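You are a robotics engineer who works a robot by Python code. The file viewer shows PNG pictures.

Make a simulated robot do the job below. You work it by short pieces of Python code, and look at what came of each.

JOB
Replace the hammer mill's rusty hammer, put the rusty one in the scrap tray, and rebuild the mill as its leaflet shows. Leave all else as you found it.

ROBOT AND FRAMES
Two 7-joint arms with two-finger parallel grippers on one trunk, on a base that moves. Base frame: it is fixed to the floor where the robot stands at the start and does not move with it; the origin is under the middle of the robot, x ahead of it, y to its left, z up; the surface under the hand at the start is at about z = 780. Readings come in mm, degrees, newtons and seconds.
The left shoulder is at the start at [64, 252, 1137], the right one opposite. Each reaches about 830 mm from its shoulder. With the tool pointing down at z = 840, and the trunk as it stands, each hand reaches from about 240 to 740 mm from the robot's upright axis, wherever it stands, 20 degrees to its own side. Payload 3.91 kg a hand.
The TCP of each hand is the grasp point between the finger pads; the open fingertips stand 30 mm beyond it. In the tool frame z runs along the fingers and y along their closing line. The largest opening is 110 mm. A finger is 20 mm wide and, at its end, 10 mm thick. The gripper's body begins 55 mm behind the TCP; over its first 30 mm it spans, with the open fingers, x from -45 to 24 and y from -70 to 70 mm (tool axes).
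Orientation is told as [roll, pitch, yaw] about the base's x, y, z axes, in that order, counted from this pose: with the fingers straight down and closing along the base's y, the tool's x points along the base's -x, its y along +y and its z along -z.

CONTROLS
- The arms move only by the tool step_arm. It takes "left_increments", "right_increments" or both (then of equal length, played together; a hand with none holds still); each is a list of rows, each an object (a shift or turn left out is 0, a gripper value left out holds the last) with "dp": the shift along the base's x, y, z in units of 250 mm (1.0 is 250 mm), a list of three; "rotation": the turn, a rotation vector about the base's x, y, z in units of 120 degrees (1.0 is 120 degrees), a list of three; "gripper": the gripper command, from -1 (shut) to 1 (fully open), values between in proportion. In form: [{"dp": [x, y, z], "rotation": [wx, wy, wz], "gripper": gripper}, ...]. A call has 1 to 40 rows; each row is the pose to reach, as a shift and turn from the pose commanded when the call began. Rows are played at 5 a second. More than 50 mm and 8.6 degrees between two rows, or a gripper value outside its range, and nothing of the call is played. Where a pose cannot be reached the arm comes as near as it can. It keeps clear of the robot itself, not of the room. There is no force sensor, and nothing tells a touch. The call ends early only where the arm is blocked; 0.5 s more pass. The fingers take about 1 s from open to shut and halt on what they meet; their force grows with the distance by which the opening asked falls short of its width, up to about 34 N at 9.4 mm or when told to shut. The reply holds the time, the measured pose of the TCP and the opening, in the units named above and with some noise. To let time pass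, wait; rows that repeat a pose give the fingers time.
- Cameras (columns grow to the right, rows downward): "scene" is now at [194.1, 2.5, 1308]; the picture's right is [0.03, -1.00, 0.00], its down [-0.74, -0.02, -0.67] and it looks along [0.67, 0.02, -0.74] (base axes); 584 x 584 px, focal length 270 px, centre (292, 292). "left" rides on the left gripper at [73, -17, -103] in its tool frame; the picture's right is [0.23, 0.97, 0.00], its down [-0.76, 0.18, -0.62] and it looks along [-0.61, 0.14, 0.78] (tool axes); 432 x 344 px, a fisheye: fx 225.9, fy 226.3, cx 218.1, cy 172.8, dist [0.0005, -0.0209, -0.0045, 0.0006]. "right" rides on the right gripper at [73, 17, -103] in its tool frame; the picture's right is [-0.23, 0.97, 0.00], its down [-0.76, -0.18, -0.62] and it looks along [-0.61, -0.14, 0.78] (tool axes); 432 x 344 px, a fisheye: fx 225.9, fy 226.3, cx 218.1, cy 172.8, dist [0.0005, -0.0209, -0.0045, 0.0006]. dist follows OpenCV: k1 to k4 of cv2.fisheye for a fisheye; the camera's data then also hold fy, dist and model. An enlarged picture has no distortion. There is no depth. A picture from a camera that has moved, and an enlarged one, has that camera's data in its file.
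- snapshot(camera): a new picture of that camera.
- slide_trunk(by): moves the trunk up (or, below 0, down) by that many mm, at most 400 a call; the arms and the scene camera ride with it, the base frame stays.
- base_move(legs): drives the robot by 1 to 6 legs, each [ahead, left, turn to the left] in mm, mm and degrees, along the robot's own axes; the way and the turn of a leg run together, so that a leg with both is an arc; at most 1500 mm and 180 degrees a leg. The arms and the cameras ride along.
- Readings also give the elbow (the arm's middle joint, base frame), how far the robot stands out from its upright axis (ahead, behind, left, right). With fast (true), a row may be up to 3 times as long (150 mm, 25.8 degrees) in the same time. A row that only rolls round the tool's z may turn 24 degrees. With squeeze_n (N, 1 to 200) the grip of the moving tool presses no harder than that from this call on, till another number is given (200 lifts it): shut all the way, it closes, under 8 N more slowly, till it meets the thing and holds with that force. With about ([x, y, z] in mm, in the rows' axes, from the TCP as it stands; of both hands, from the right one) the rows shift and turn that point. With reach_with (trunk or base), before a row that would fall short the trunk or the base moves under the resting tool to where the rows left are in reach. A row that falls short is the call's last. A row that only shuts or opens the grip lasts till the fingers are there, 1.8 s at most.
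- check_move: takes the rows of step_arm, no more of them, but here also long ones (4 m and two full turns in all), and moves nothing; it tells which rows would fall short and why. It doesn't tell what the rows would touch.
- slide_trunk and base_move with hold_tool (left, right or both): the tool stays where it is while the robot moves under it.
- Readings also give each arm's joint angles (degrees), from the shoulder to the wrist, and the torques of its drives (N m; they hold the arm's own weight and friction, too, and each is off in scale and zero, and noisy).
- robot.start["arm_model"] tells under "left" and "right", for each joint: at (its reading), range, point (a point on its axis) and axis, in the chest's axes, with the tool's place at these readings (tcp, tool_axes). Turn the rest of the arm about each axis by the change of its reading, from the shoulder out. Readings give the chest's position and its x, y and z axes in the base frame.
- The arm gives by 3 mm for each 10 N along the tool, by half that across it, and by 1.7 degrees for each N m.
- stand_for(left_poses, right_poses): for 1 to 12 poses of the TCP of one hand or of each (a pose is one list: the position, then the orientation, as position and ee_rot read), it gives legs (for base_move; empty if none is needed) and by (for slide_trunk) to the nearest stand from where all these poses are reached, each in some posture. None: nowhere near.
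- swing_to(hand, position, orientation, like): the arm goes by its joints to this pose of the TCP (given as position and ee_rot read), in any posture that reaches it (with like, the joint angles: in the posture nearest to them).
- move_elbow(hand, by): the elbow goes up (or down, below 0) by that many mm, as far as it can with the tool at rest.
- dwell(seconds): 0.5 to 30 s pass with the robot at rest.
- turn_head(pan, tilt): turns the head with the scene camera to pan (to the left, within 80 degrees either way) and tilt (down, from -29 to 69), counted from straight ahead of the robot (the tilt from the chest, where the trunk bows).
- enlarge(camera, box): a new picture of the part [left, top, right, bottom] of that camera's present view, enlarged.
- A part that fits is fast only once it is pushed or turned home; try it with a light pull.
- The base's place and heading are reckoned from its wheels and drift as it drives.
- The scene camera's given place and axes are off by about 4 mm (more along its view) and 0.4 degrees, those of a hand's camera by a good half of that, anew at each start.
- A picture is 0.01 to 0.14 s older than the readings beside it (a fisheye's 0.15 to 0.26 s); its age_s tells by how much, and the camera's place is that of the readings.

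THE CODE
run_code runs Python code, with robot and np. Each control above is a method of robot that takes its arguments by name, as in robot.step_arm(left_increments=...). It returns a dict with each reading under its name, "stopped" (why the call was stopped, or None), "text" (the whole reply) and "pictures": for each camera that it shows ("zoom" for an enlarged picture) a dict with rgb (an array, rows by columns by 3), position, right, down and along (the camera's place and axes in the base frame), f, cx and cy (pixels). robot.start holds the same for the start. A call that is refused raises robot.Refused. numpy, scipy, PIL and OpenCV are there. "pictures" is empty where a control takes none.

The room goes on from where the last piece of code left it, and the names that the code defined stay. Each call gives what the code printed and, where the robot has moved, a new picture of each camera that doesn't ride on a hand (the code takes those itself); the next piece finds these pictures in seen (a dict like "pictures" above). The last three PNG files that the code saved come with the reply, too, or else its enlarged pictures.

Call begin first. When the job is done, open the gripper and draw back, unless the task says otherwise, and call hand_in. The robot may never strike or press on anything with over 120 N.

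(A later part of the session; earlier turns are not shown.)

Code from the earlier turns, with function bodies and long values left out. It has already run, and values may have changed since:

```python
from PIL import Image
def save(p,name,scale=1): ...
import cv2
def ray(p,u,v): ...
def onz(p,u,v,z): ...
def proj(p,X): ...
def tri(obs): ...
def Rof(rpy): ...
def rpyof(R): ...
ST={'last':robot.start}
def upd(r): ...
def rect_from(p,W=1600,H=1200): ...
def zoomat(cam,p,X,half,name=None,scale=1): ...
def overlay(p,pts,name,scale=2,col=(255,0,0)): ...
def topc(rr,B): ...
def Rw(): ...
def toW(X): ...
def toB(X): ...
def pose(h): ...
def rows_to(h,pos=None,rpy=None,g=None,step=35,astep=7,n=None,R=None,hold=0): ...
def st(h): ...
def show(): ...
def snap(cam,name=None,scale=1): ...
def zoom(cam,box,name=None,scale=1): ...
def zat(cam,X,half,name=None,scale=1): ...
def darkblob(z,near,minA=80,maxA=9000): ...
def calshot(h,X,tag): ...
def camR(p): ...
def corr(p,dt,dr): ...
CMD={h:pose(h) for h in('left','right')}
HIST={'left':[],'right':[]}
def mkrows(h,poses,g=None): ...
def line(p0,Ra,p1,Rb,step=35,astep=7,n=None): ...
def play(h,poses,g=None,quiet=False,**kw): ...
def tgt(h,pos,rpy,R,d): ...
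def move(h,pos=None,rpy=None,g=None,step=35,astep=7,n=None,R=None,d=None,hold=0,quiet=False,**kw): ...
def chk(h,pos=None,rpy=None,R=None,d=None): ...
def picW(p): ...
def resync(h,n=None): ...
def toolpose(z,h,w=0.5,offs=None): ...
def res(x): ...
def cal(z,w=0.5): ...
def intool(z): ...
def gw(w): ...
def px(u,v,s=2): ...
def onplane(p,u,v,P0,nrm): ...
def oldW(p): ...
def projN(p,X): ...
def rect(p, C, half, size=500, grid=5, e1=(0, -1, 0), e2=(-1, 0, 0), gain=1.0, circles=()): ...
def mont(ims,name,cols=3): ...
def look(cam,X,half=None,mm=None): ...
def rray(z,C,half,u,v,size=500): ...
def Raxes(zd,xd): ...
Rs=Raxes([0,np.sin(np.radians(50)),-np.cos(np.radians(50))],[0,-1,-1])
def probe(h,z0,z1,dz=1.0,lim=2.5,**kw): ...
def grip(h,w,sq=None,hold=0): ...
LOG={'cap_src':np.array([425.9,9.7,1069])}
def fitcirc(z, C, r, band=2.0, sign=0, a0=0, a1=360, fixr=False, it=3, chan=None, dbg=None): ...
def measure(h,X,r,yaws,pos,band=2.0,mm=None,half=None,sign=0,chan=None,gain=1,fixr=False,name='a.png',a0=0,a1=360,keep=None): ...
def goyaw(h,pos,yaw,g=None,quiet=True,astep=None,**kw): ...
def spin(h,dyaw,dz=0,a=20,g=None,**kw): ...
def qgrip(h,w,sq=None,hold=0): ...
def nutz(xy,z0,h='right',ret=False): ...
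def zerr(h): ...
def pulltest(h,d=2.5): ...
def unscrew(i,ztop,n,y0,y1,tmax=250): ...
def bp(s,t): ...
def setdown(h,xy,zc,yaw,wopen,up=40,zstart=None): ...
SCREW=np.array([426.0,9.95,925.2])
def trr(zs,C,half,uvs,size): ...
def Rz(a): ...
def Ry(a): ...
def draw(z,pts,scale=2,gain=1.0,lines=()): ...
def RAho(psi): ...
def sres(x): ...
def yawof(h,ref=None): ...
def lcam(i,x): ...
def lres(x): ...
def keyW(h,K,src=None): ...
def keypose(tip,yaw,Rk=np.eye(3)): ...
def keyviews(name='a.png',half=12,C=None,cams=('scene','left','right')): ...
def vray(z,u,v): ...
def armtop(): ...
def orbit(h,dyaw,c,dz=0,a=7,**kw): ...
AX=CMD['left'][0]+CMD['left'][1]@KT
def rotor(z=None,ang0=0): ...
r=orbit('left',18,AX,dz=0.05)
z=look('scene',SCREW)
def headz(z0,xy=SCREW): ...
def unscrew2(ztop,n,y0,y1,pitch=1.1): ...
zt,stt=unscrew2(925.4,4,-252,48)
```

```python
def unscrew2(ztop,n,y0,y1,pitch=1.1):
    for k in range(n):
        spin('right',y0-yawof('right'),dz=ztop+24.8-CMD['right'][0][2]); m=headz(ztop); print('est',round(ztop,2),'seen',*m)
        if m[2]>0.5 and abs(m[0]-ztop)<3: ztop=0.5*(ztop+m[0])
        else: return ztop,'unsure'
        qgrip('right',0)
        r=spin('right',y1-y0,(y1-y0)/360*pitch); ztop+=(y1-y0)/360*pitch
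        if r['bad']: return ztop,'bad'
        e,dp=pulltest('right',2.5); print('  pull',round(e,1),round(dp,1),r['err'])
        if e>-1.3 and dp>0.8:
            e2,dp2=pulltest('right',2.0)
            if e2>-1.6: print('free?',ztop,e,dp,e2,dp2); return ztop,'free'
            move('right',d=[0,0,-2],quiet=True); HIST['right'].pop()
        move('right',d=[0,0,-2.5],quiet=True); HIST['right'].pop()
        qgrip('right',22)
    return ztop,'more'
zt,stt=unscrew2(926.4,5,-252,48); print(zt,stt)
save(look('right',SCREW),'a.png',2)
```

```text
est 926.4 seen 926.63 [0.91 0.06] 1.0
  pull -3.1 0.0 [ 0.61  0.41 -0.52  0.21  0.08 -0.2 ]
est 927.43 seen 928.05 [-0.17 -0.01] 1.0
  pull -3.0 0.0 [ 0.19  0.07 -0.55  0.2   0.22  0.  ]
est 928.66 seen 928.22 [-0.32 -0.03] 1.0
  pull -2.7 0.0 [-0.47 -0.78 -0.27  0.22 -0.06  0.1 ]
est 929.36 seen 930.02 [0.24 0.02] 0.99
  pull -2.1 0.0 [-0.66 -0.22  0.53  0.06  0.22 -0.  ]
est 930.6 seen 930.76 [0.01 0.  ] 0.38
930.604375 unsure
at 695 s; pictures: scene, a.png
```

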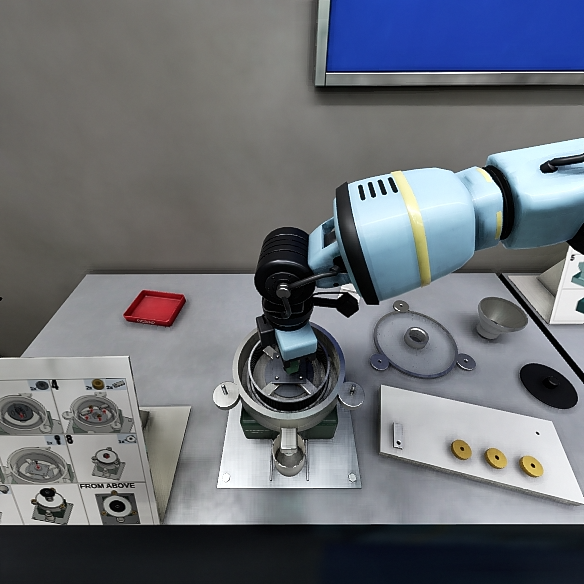

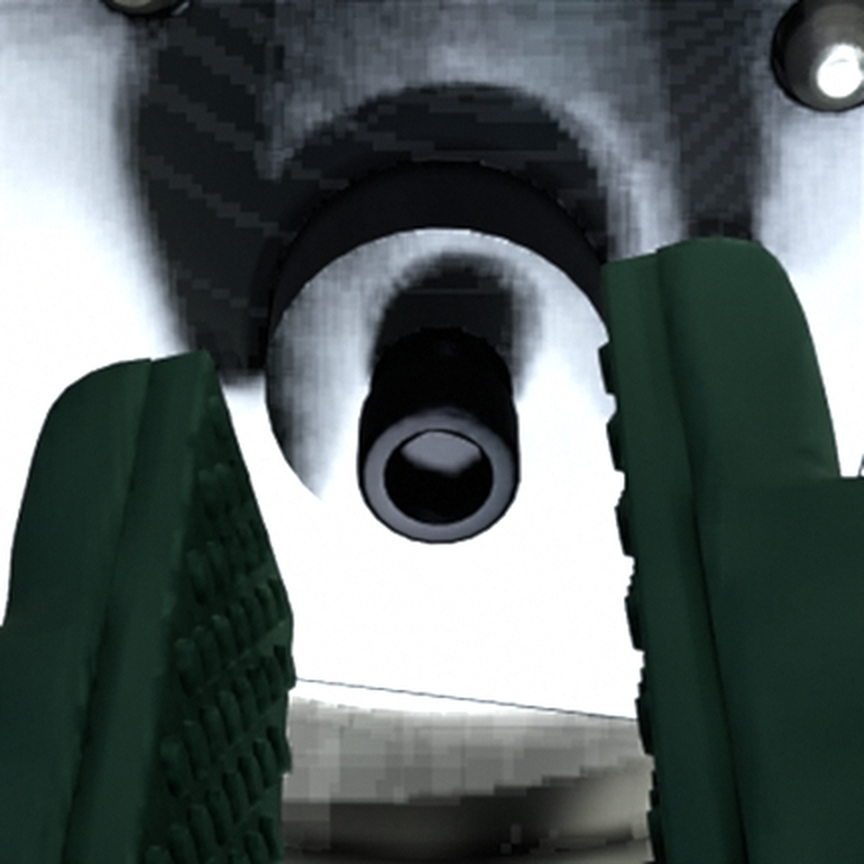

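```python
def headz(z0,xy=SCREW):
    z=look('right',np.array([*xy[:2],z0])); best=None
    for dz in(0,-1.2,1.2):
        C,rr,q=fitcirc(z,[*xy[:2],z0+dz],3.22,0.9,+1,fixr=True)
        if best is None or q>best[2]: best=(C,rr,q)
    C,rr,q=best
    o,d=ray(z,*proj(z,C)); t=((np.array(xy[:2])-o[:2])@d[:2])/(d[:2]@d[:2]); P=o+d*t
    return round(P[2],2),np.round(P[:2]-xy[:2],2),round(q,2)
zt,stt=unscrew2(930.2,6,-252,48); print(zt,stt)
save(look('right',SCREW+[0,0,8]),'a.png',2)
```

```text
est 930.2 seen 930.15 [0.08 0.01] 1.0
  pull -0.5 3.2 [-0.44  0.07 -0.32  0.16 -0.27  0.1 ]
free? 931.0916666666666 -0.5128494494448432 3.199999999999932 -0.6128494494447523 1.5
931.0916666666666 free
at 701 s; pictures: scene, a.png
```

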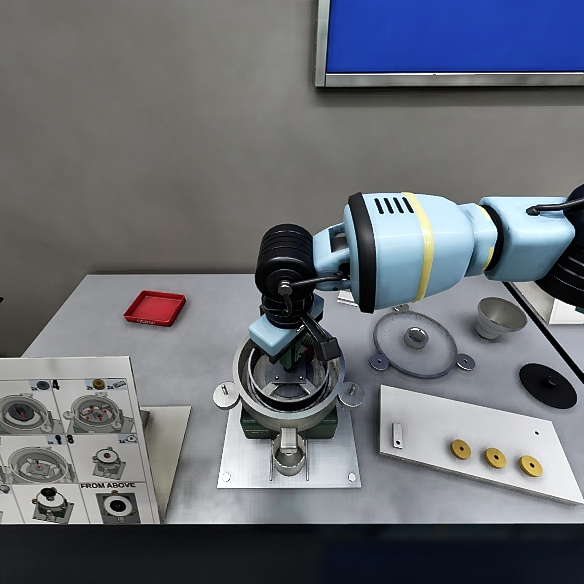

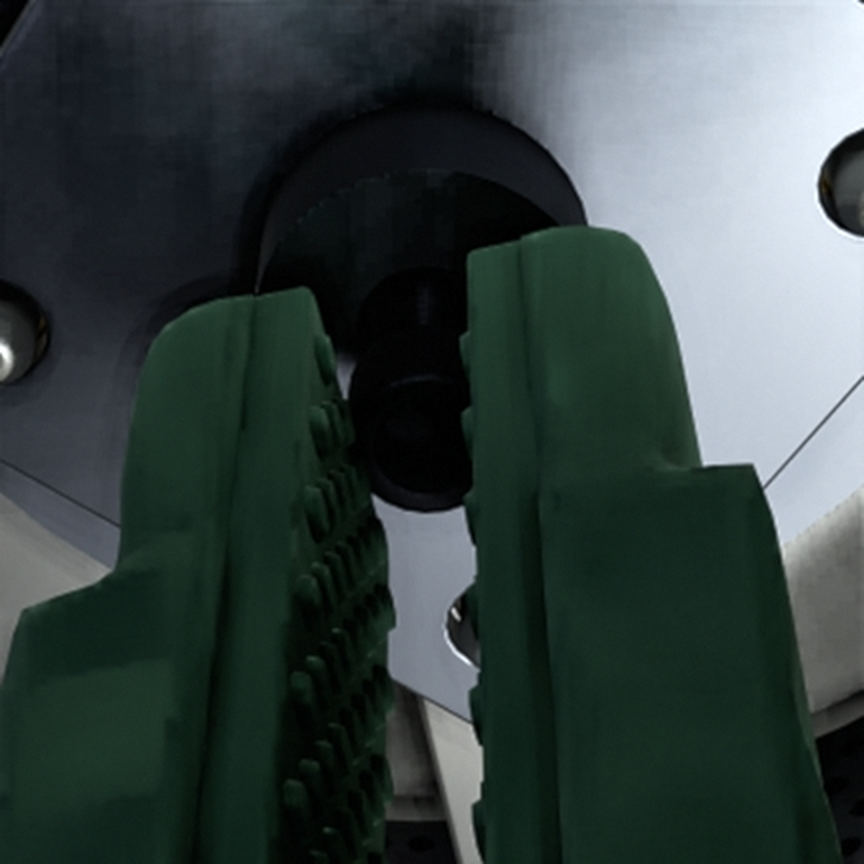

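```python
for k in range(4): print(pulltest('right',5))
move('right',d=[0,0,30]); LOG['screw_grip']=24.8
goyaw('right',[426,-100,1030],0); upd(robot.dwell(seconds=0.5))
def heldviews(h,zoff,half=20,name='a.png',cams=None,gain=2):
    C=CMD[h][0]+CMD[h][1][:,2]*zoff; out={};ims=[]
    for c in cams or('scene',h):
        z=look(c,C,mm=half); out[c]=z; d=C-z['position']; d/=np.linalg.norm(d)
        e1=np.cross(d,[0,0,1.]); e1/=np.linalg.norm(e1); e2=np.cross(d,e1)
        ims.append(rect(z,C,half,size=600,grid=0,e1=e1,e2=e2,gain=gain)); z['view']=(C,e1,e2,half); k=300/half
        p,R=z['tool'] if c==h else toolpose(z,h)
        for X in [p+R[:,2]*a for a in range(20,65,5)]:
            u,v=proj(z,X); P=onplane(z,u,v,C,d); cv2.circle(ims[-1],(int(300+(P-C)@e1*k),int(300+(P-C)@e2*k)),2,(255,0,0),-1)
    mont(ims,name); return out
V=heldviews('right',38)
```

```text
(np.float64(-0.19787896473064848), np.float64(4.5))
(np.float64(-0.26284944944484323), np.float64(5.5))
(np.float64(-0.1628494494447068), np.float64(4.0))
(np.float64(0.10212103526930605), np.float64(6.100000000000023))
right cmd [ 426.      9.95 1010.42] [ 0.  0. 48.] err [-0.4 -1.5  0.2] [ 0.1 -0.2 -0.2] w 7.4
at 706 s; pictures: scene, a.png
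```

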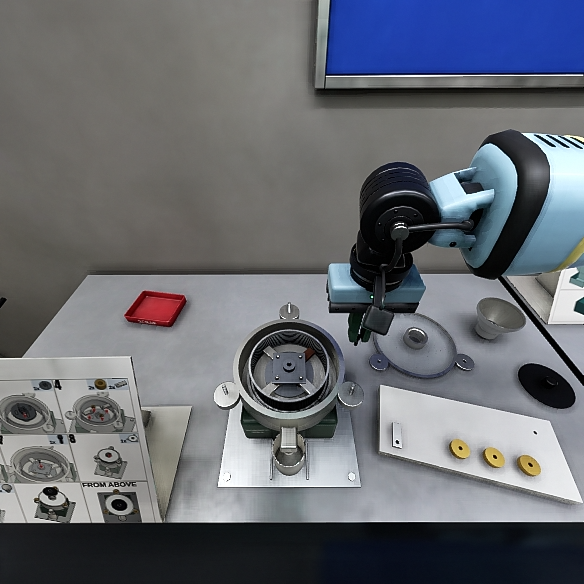

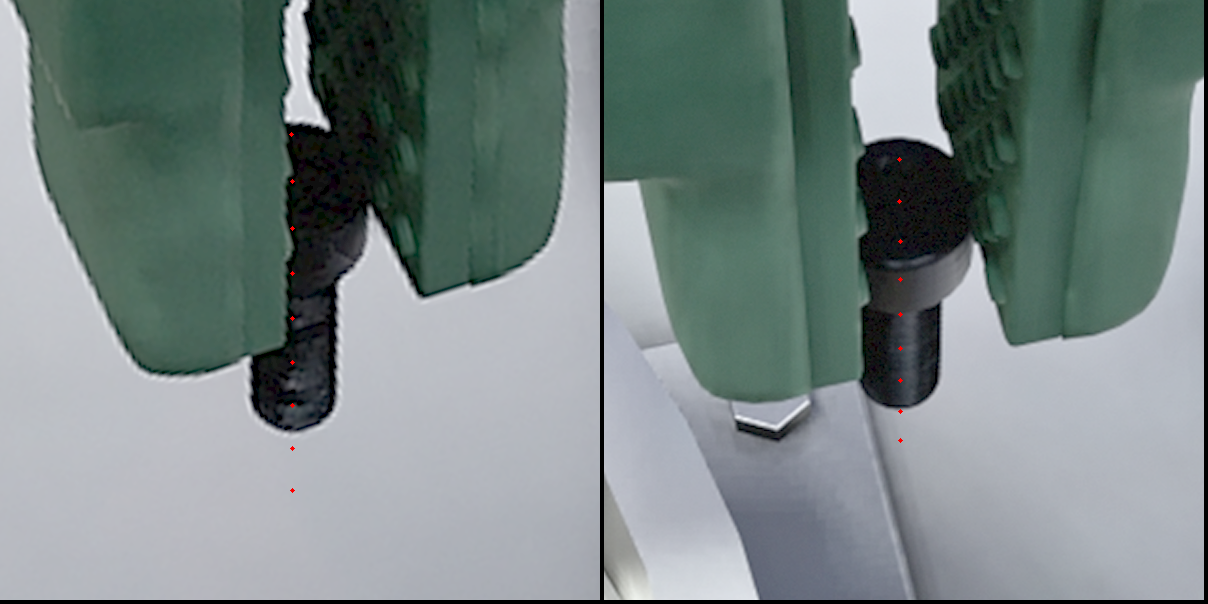

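```python
HOLE=np.array([346.7,-453.87,804.1])
goyaw('right',[346.7,-453.9,930],-20); move('right',[346.7,-453.87,804.1+50.8+12]); upd(robot.dwell(seconds=0.5))
z=look('right',HOLE); C,rr,q=fitcirc(z,HOLE,3.2,1.5,+1); print(C,rr,q,'tool',z['tool'][0], 'hole-axis',C[:2]-(z['tool'][0]+z['tool'][1][:,2]*50)[:2])
V=heldviews('right',55,half=20,gain=1.3)
```

```text
right cmd [ 346.7  -453.87  866.9 ] [  0.   0. -20.] err [ 0.  -0.7 -1.7] [ 0.  -0.2 -0.1] w 7.4
[ 347.33 -453.93  804.1 ] 3.0861843197898353 1.0 tool [ 346.7  -454.32  866.61] hole-axis [0.53 0.38]
at 710 s; pictures: scene, a.png
```

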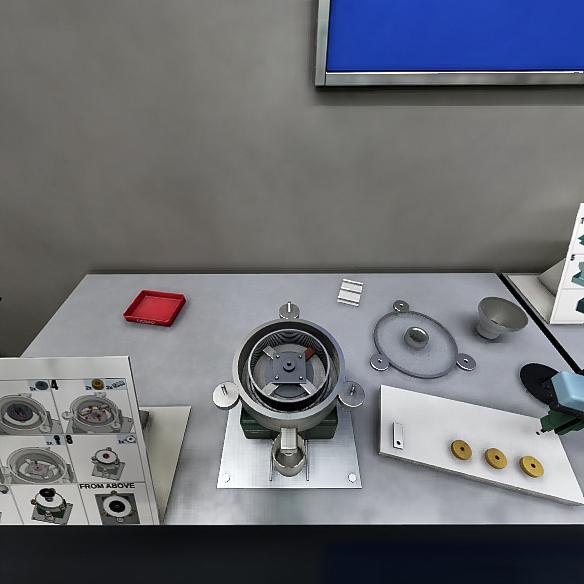

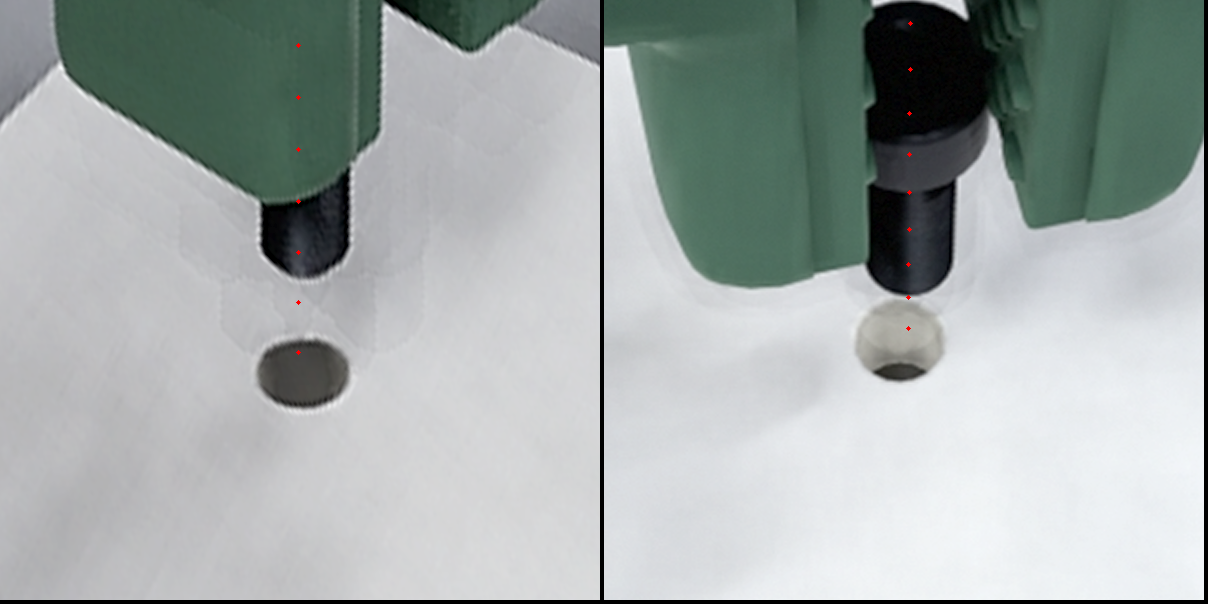

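```python
move('right',d=[0.2,0.6,-9.5]); upd(robot.dwell(seconds=0.5)); V=heldviews('right',51,half=10,gain=1.3)
def solve2(V,offs):
    A=np.array([V[c]['view'][1][:2] for c in offs]); b=np.array([offs[c]*V[c]['view'][3]/300 for c in offs]); return np.linalg.lstsq(A,b,rcond=None)[0]
```

```text
right cmd [ 346.9  -453.27  857.4 ] [  0.   0. -20.] err [-1.3  0.1  0.4] [ 0.  -0.2 -0.2] w 7.4
at 711 s; pictures: scene, a.png
```

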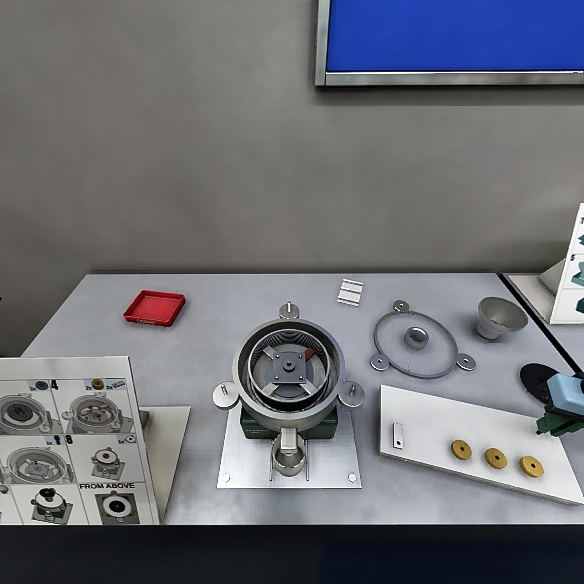

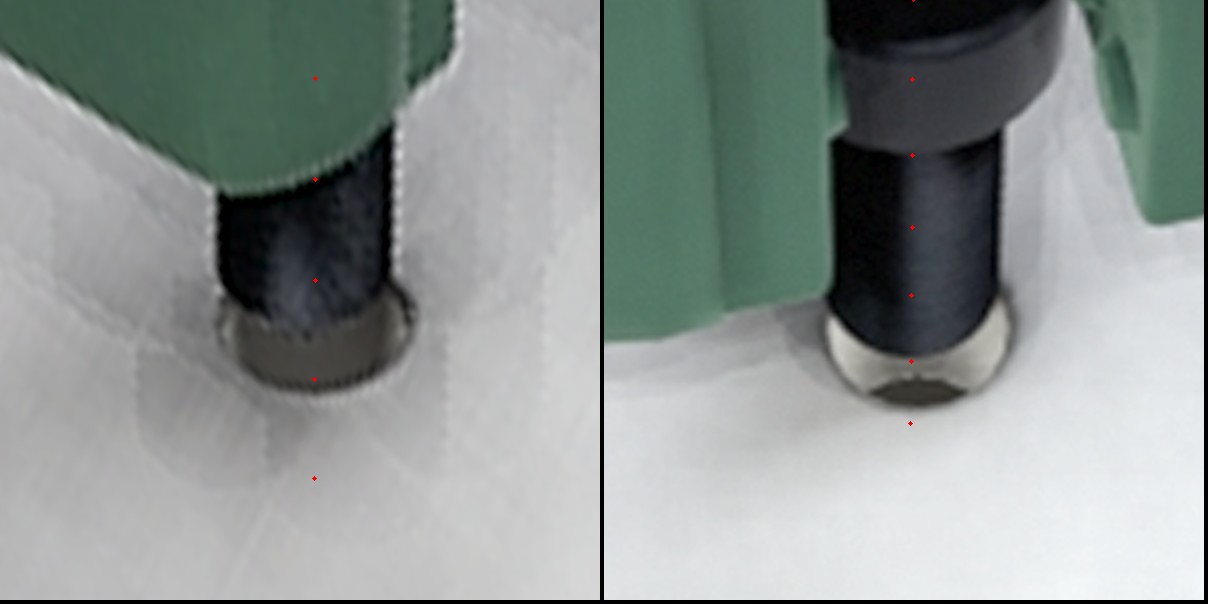

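```python
m=solve2(V,{'scene':11,'right':6}); print(m)
move('right',d=[*m,-1]); o=probe('right',855.4,836,lim=1.8); print(o[:,:2].T); V=heldviews('right',35,half=15,gain=1.3)
```

```text
[-0.4   0.02]
right cmd [ 346.5  -453.25  856.4 ] [  0.   0. -20.] err [ 0.2 -0.8 -0.3] [ 0.  -0.2 -0.2] w 7.4
[[855.4  854.4  853.4  852.4  851.4  850.4  849.4  848.4  847.4  846.4
  845.4  844.4 ]
 [  0.37  -0.03  -0.03   0.02   0.37  -0.13  -0.93  -0.58  -0.38  -0.43
    0.92   1.87]]
at 717 s; pictures: scene, a.png
```

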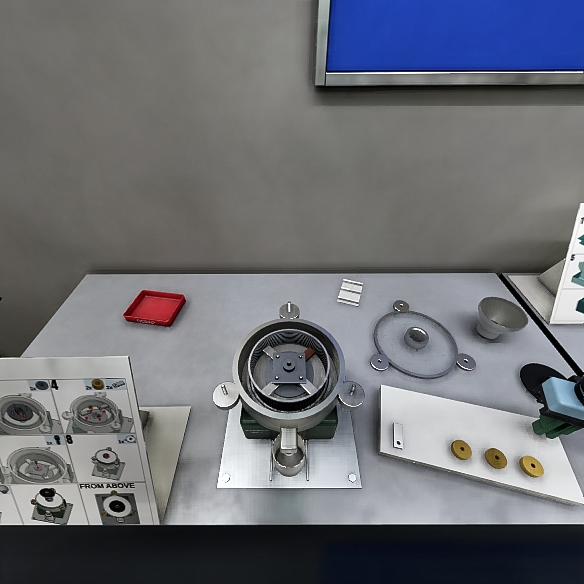

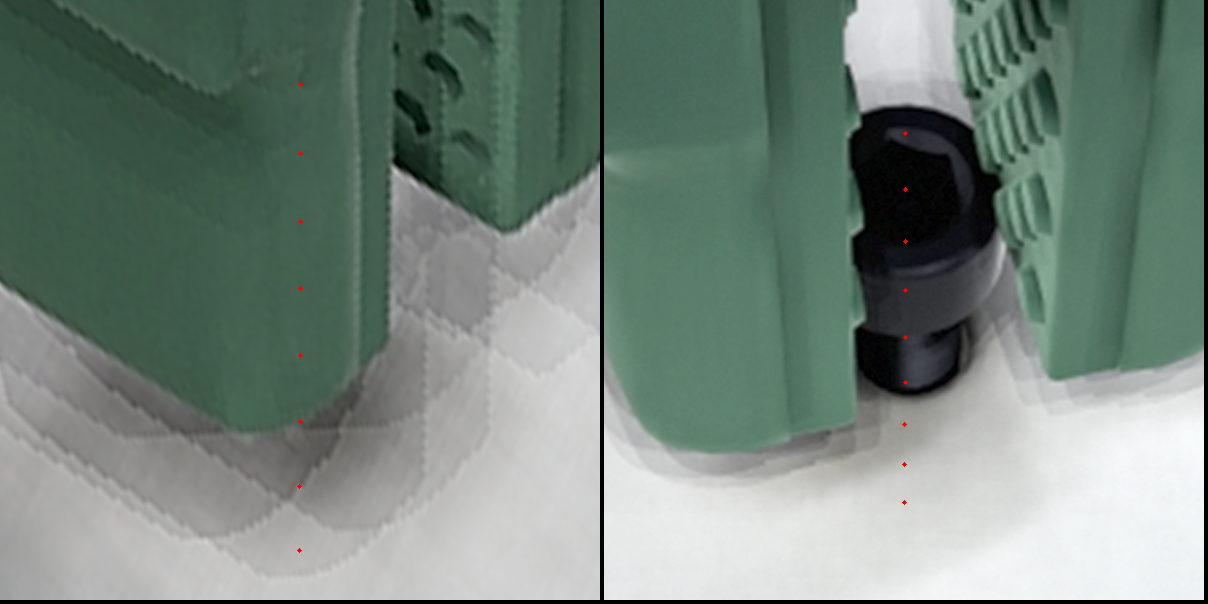

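```python
move('right',[*CMD['right'][0][:2],845.8]); LOG['screw_dst']=CMD['right'][0].copy(); qgrip('right',24,hold=1); move('right',d=[0,0,25]); upd(robot.dwell(seconds=0.5))
print(headz(821,HOLE)); za=look('right',np.array([*HOLE[:2],818]))
goyaw('right',[380,-300,1010],-40,g=gw(40)); goyaw('right',[426,10,1000],-90)
KK=[]
BH=measure('right',[426,10,919.2],11,[-90,-180,-250,0],[426,10,975],band=1.5,name='b.png',keep=KK,gain=1.5)
for z in KK: print(fitcirc(z,BH,3.4,1.0,+1))
save(za,'a.png')
```

```text
right cmd [ 346.5  -453.25  845.8 ] [  0.   0. -20.] err [-0.4  0.5  0.7] [ 0.  -0.2 -0.2] w 7.4
right cmd [ 346.5  -453.25  870.8 ] [  0.   0. -20.] err [-0.6  0.1  0.1] [ 0.  -0.2 -0.1] w 24.0
(np.float64(821.44), array([-0.27, -0.41]), 0.4)
   -90 [425.67   9.35 919.2 ] 10.89 0.88
   -180 [425.66   9.88 919.2 ] 10.91 0.64
   -250 [425.97  10.01 919.2 ] 11.02 0.42
   0 [426.43   9.75 919.2 ] 10.89 0.88
tri [425.96   9.76 919.98] [0.2, 0.07, 0.12, 0.13]
(array([425.78,   9.71, 919.98]), np.float64(4.405372659558004), 1.0)
(array([426.03,   9.81, 919.98]), np.float64(4.415466375076676), 1.0)
(array([426.02,   9.53, 919.98]), np.float64(4.369587370237835), 1.0)
(array([425.29,  10.01, 919.98]), np.float64(3.691261147942955), 0.7583333333333334)
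at 732 s; pictures: scene, b.png, a.png
```

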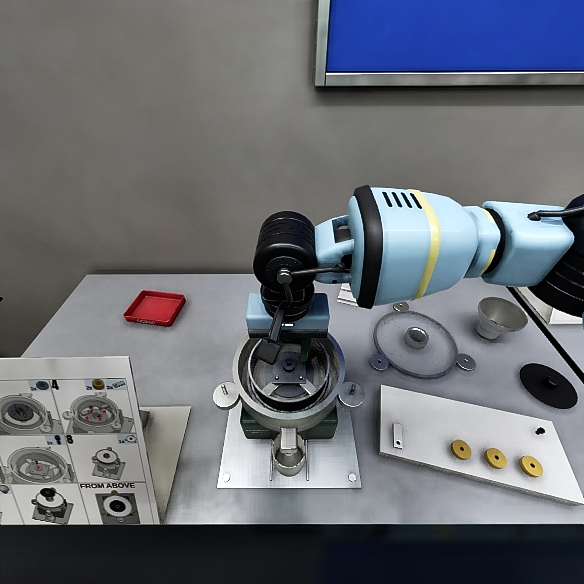

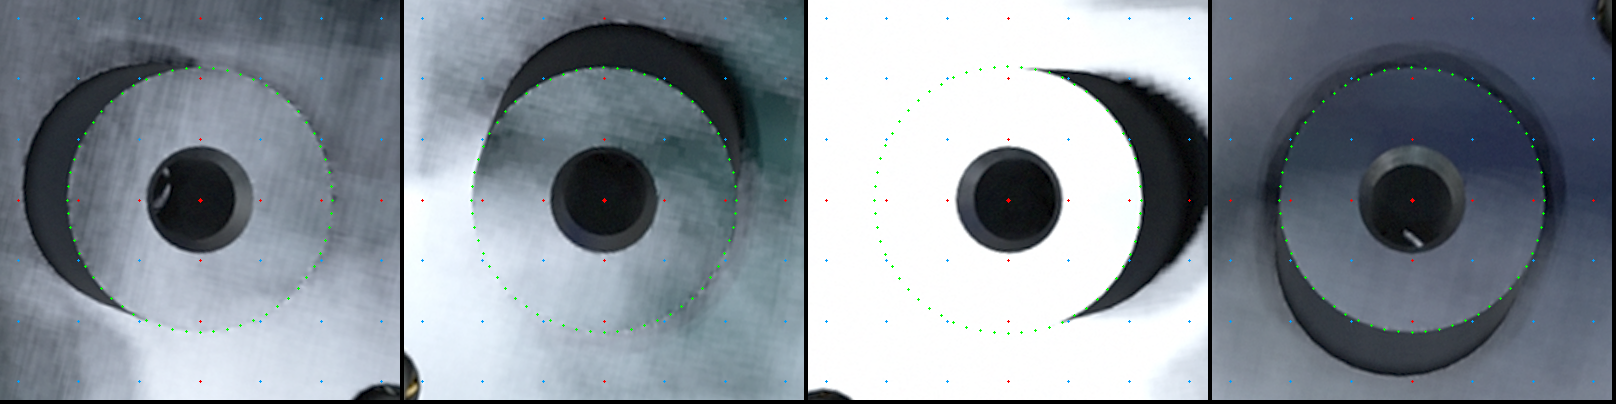

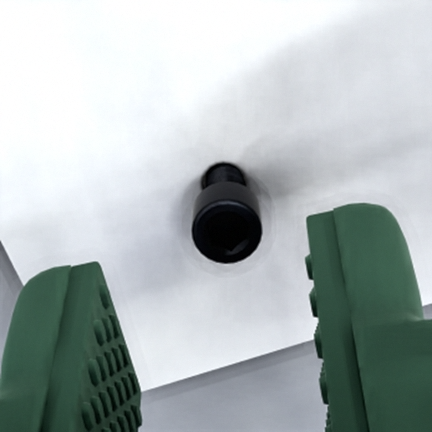

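```python
AXC=np.array([425.93,9.85])
move('right',[*AXC,960],[0,0,0],g=gw(34),hold=2); move('right',[*AXC,941.5],step=8); grip('right',0,25,hold=1); LOG['plate_src']=CMD['right'][0].copy()
PLV0=look('right',np.array([*AXC,910]),mm=42)
for dz in(2,2,3,5): print(pulltest('right',dz))
move('right',d=[0,0,40]); PLV1=look('right',CMD['right'][0]-[0,0,32],mm=42); z=look('scene',np.array([*AXC,915.]),mm=70); save(z,'b.png',2)
mont([PLV0['rgb'],PLV1['rgb']],'a.png')
```

```text
right cmd [425.93   9.85 960.  ] [0. 0. 0.] err [-0.1  0.5 -1.2] [-0.  -0.1 -0.3] w 33.7
right cmd [425.93   9.85 941.5 ] [0. 0. 0.] err [ 0.4 -0.1 -0.2] [-0.  -0.1 -0.3] w 33.7
right width 21.3 err [ 0.45 -0.09 -0.2  -0.   -0.1  -0.3 ]
(np.float64(-0.7745695910240329), np.float64(1.900000000000091))
(np.float64(-0.02456959102403289), np.float64(1.7999999999999545))
(np.float64(-0.03798606165344154), np.float64(2.7999999999999545))
(np.float64(0.11201393834664941), np.float64(5.900000000000091))
right cmd [425.93   9.85 993.5 ] [0. 0. 0.] err [0.4 0.3 1.1] [ 0.1 -0.  -0.2] w 21.3
at 738 s; pictures: scene, b.png, a.png
```

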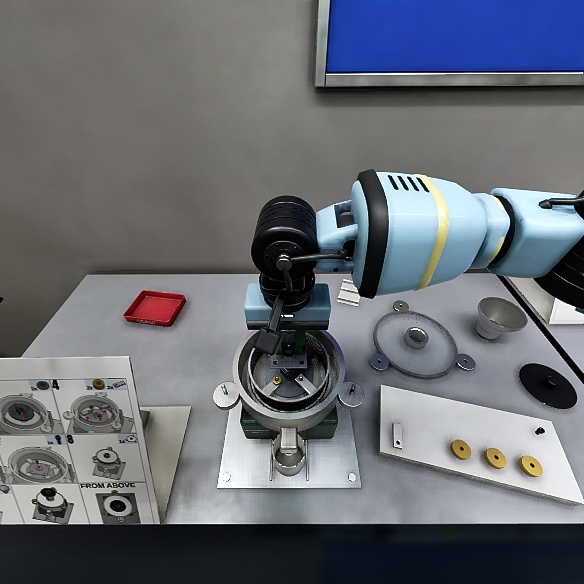

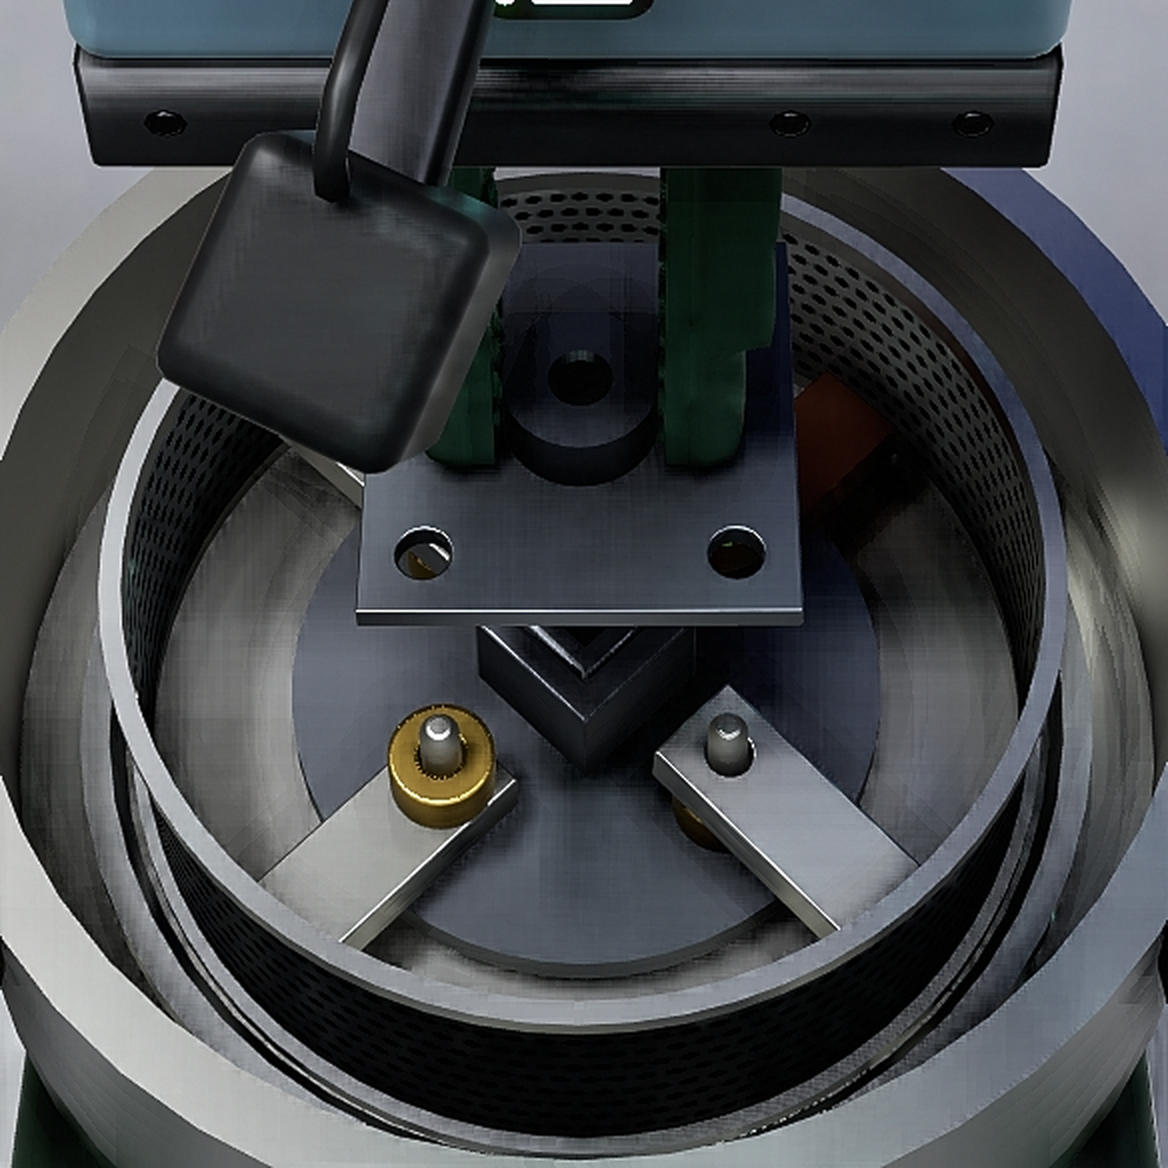

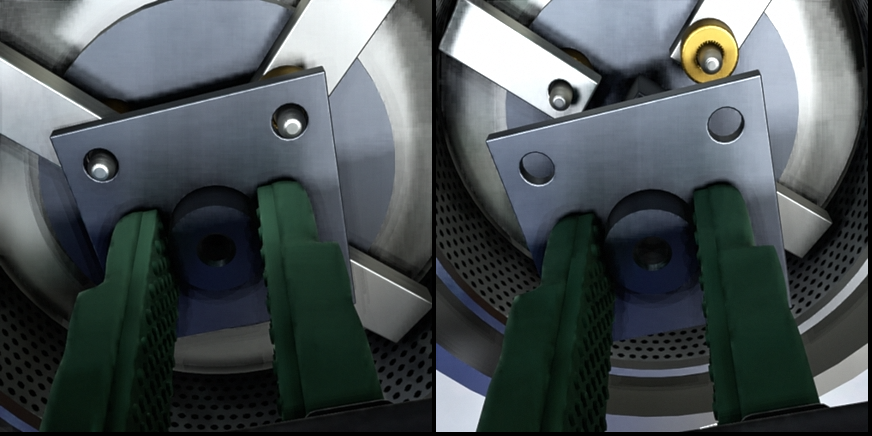

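```python
goyaw('right',[390,-250,1000],0)
LOG['plate_dst']=setdown('right',bp(190,93),840.0,0,36); print(LOG['plate_dst'])
goyaw('right',[420,-220,1010],-20,g=gw(60))
z=look('scene',np.array([*AXC,903.]),mm=70); save(z,'a.png',2); OPEN1=z
RP=np.array([446.95,-11.05]); CH2=[];ims=[]
goyaw('right',[*RP,1000],-45)
for yw in(-45,-135,-225,40):
    goyaw('right',[*RP,965],yw); upd(robot.dwell(seconds=0.5)); z=look('right',np.array([*RP,905.]),mm=40); CH2.append(z); ims.append(rect(z,[*RP,905],40,size=640,gain=1.5))
mont(ims,'b.png',2)
```

```text
[[842.   841.   840.   839.   838.  ]
 [  0.26   0.91   0.31   1.31   2.31]]
[ 362.79 -361.26  839.91]
at 759 s; pictures: scene, a.png, b.png
```

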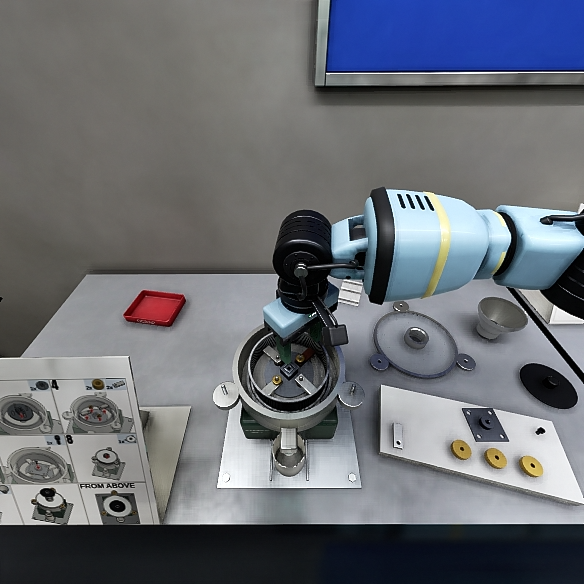

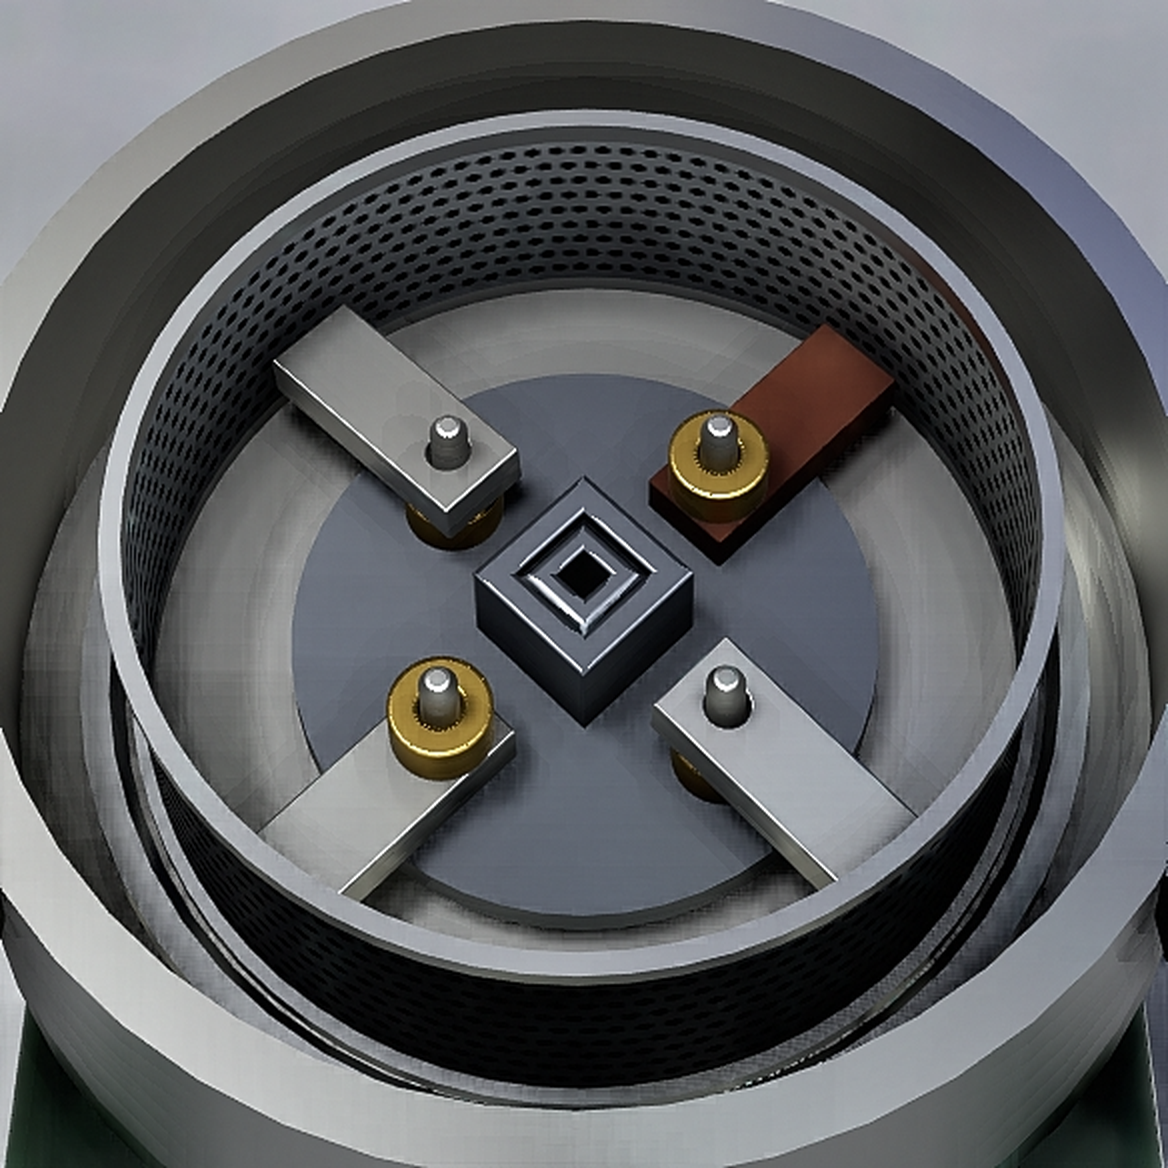

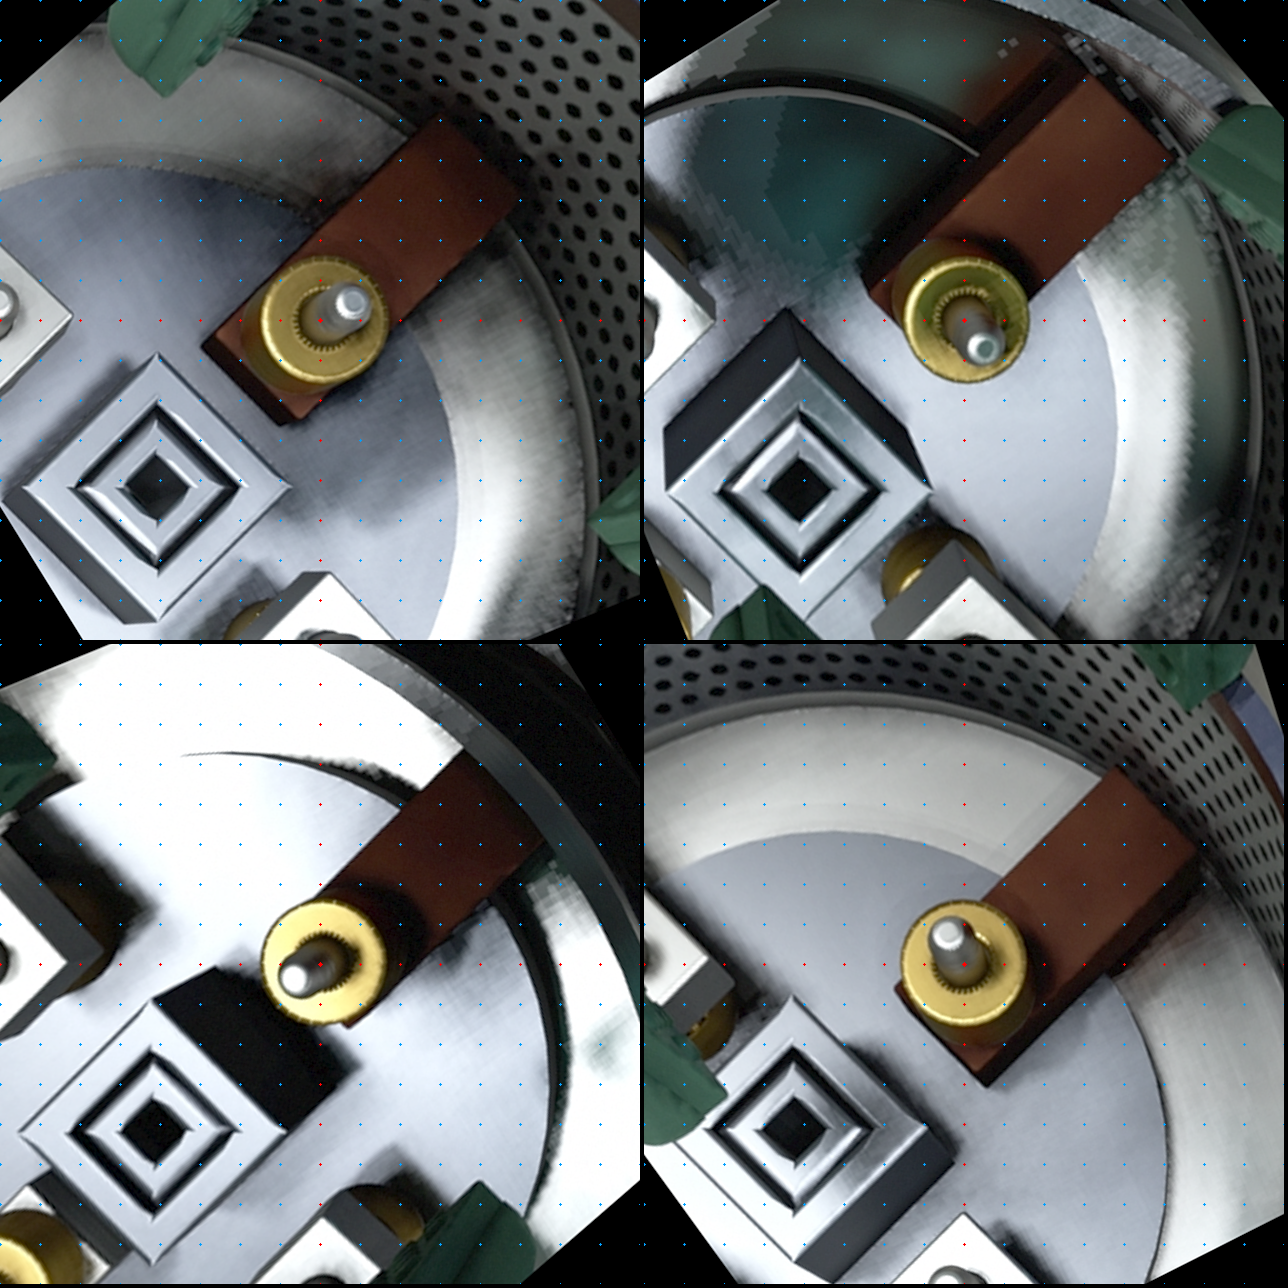

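```python
C0=[*RP,905]
print('pin tip',trr(CH2,C0,40,[(350,300),(341,348),(293,337),(303,290)],640))
obs=[]
for z in CH2:
    C,rr,q=fitcirc(z,[*RP,905],7.8,1.0,-1); print(C,rr,q); obs.append((z,*proj(z,C)))
print('spacer',tri(obs))
V3=[CH2[0],CH2[1],CH2[3]]
print('h corner1',trr(V3,C0,40,[(441,113),(450,76),(472,121)],640))
print('h corner2',trr(V3,C0,40,[(522,190),(530,156),(553,199)],640))
print('hub top corner',trr(CH2,C0,40,[(158,354),(156,355),(154,355),(149,352)],640))
print('hub bottom corner',trr([CH2[1],CH2[2]],C0,40,[(145,308),(216,323)],640))
goyaw('right',[380,-150,1010],-30); NH=np.array([350,-190,811.]); NV=[]
for yw in(-20,-110,-200):
    goyaw('right',[335,-215,900] if NV else [335,-215,1000],yw)
    if not NV: move('right',[335,-215,900])
    upd(robot.dwell(seconds=0.5)); NV.append(look('right',NH,mm=35))
mont([rect(z,NH,35,size=560) for z in NV],'a.png')
```

```text
pin tip (array([447.07, -11.18, 913.72]), [0.12, 0.23, 0.14, 0.36])
[446.8  -11.48 905.  ] 7.58180778342056 0.9333333333333333
[447.11 -11.45 905.  ] 7.587856631669212 0.775
[447.14 -11.44 905.  ] 7.342675271587559 0.9833333333333333
[446.87 -10.98 905.  ] 7.458367778210206 0.9583333333333334
spacer (array([446.97, -11.33, 904.93]), [0.23, 0.17, 0.16, 0.37])
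h corner1 (array([475.78, -29.57, 897.94]), [0.15, 0.2, 0.19])
h corner2 (array([465.53, -39.99, 898.18]), [0.03, 0.06, 0.07])
hub top corner (array([442.69,   9.59, 905.67]), [0.25, 0.17, 0.22, 0.48])
hub bottom corner (array([442.75,   9.12, 890.07]), [0.11, 0.11])
right cmd [ 335. -215.  900.] [  0.   0. -20.] err [-0.3 -0.1  0.3] [-0.1 -0.1  0.1] w 59.6
at 768 s; pictures: scene, a.png
```

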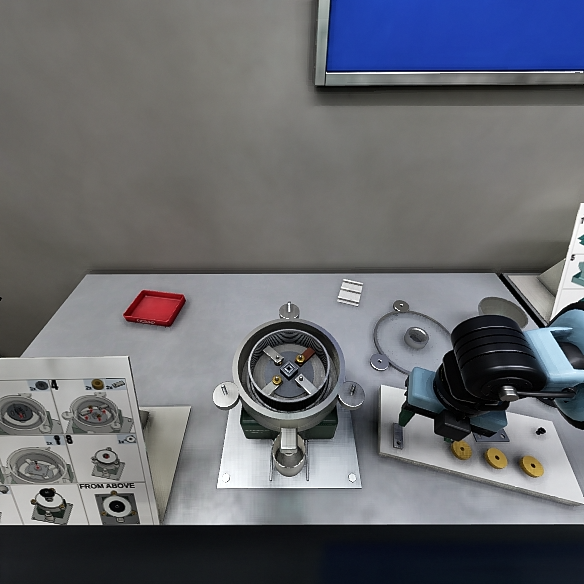

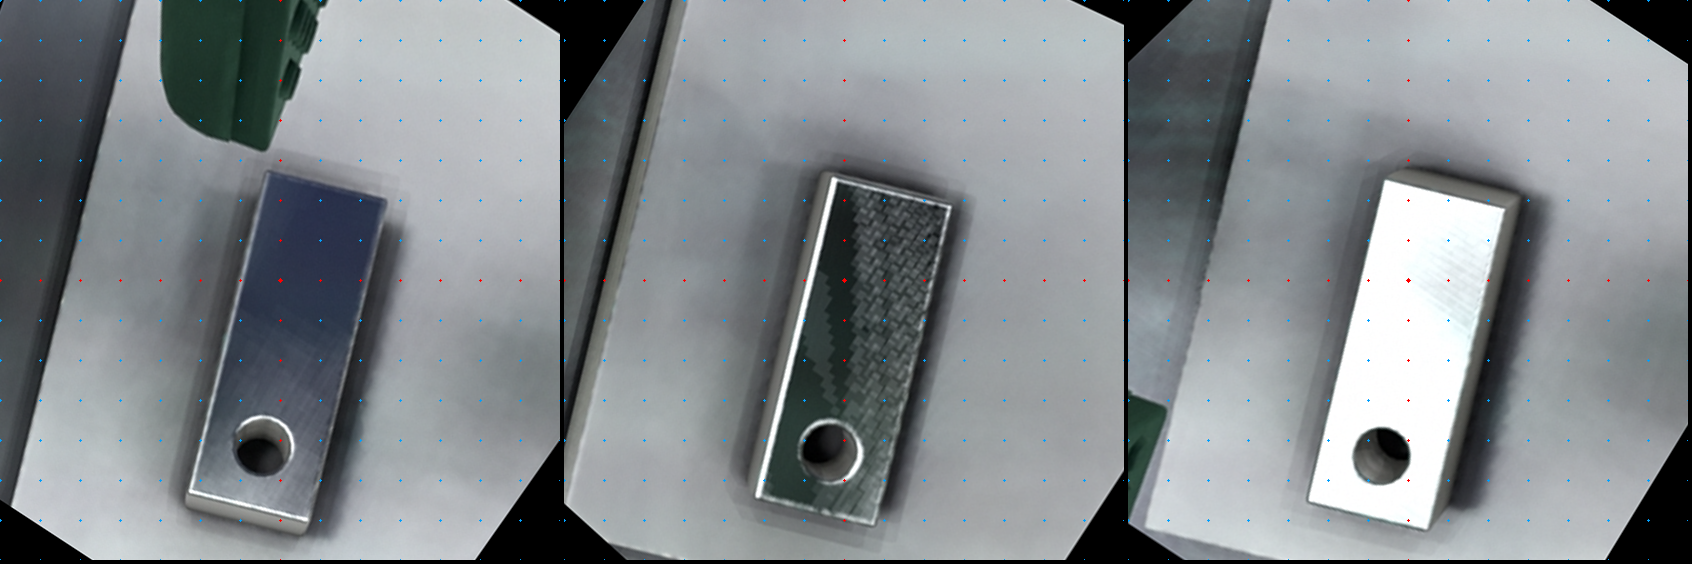

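```python
hv=[[(264,446),(266,452),(253,456)],[(267,170),(269,177),(257,180)],[(388,199),(389,206),(378,209)],[(189,490),(192,497),(180,500)],[(310,519),(312,525),(301,530)]]
HP=np.array([trr(NV,NH,35,uv,560)[0] for uv in hv]); print(HP)
hd=(HP[1]+HP[2]-HP[3]-HP[4])/2; print(np.linalg.norm(hd),np.degrees(np.arctan2(hd[1],hd[0])),np.linalg.norm(HP[1]-HP[2]))
move('right',[335,-215,1000]); goyaw('right',[*RP,1000],-45,g=gw(26)); RP=np.array([447.0,-11.2])
move('right',[*RP,950]); move('right',[*RP,929.3],step=7); za=look('right',np.array([*RP,905.]))
grip('right',0,15,hold=1); LOG['sp_src']=CMD['right'][0].copy()
for dz in(2,3,5,6): print(pulltest('right',dz))
move('right',d=[0,0,15]); zb=look('right',CMD['right'][0]-[0,0,30]); mont([draw(za,[]),draw(zb,[])],'a.png')
```

```text
[[ 328.83 -187.7   813.2 ]
 [ 362.9  -188.11  813.17]
 [ 359.32 -203.03  813.11]
 [ 323.33 -178.55  813.12]
 [ 319.74 -193.47  813.08]]
40.71117980505976 -13.581199734347285 15.34336532866561
right cmd [ 335. -215. 1000.] [  0.   0. 160.] err [ 0.1  0.1 -1.1] [0.  0.1 0.2] w 59.6
right cmd [447.  -11.2 950. ] [  0.   0. -45.] err [-0.7  0.5  0.4] [-0.1 -0.1  0. ] w 25.7
right cmd [447.  -11.2 929.3] [  0.   0. -45.] err [-0.7  0.5 -0.8] [ 0.  -0.1  0. ] w 25.7
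right width 15.1 err [-0.84  0.52 -0.7   0.   -0.14  0.  ]
(np.float64(-0.9892268116931291), np.float64(1.6000000000000227))
(np.float64(0.06077318830682543), np.float64(4.099999999999909))
(np.float64(0.31077318830671175), np.float64(5.100000000000023))
(np.float64(-0.5892268116931518), np.float64(5.600000000000023))
right cmd [447.  -11.2 960.3] [  0.   0. -45.] err [-0.1 -0.8  0.6] [ 0.  -0.1  0. ] w 15.1
at 780 s; pictures: scene, a.png
```

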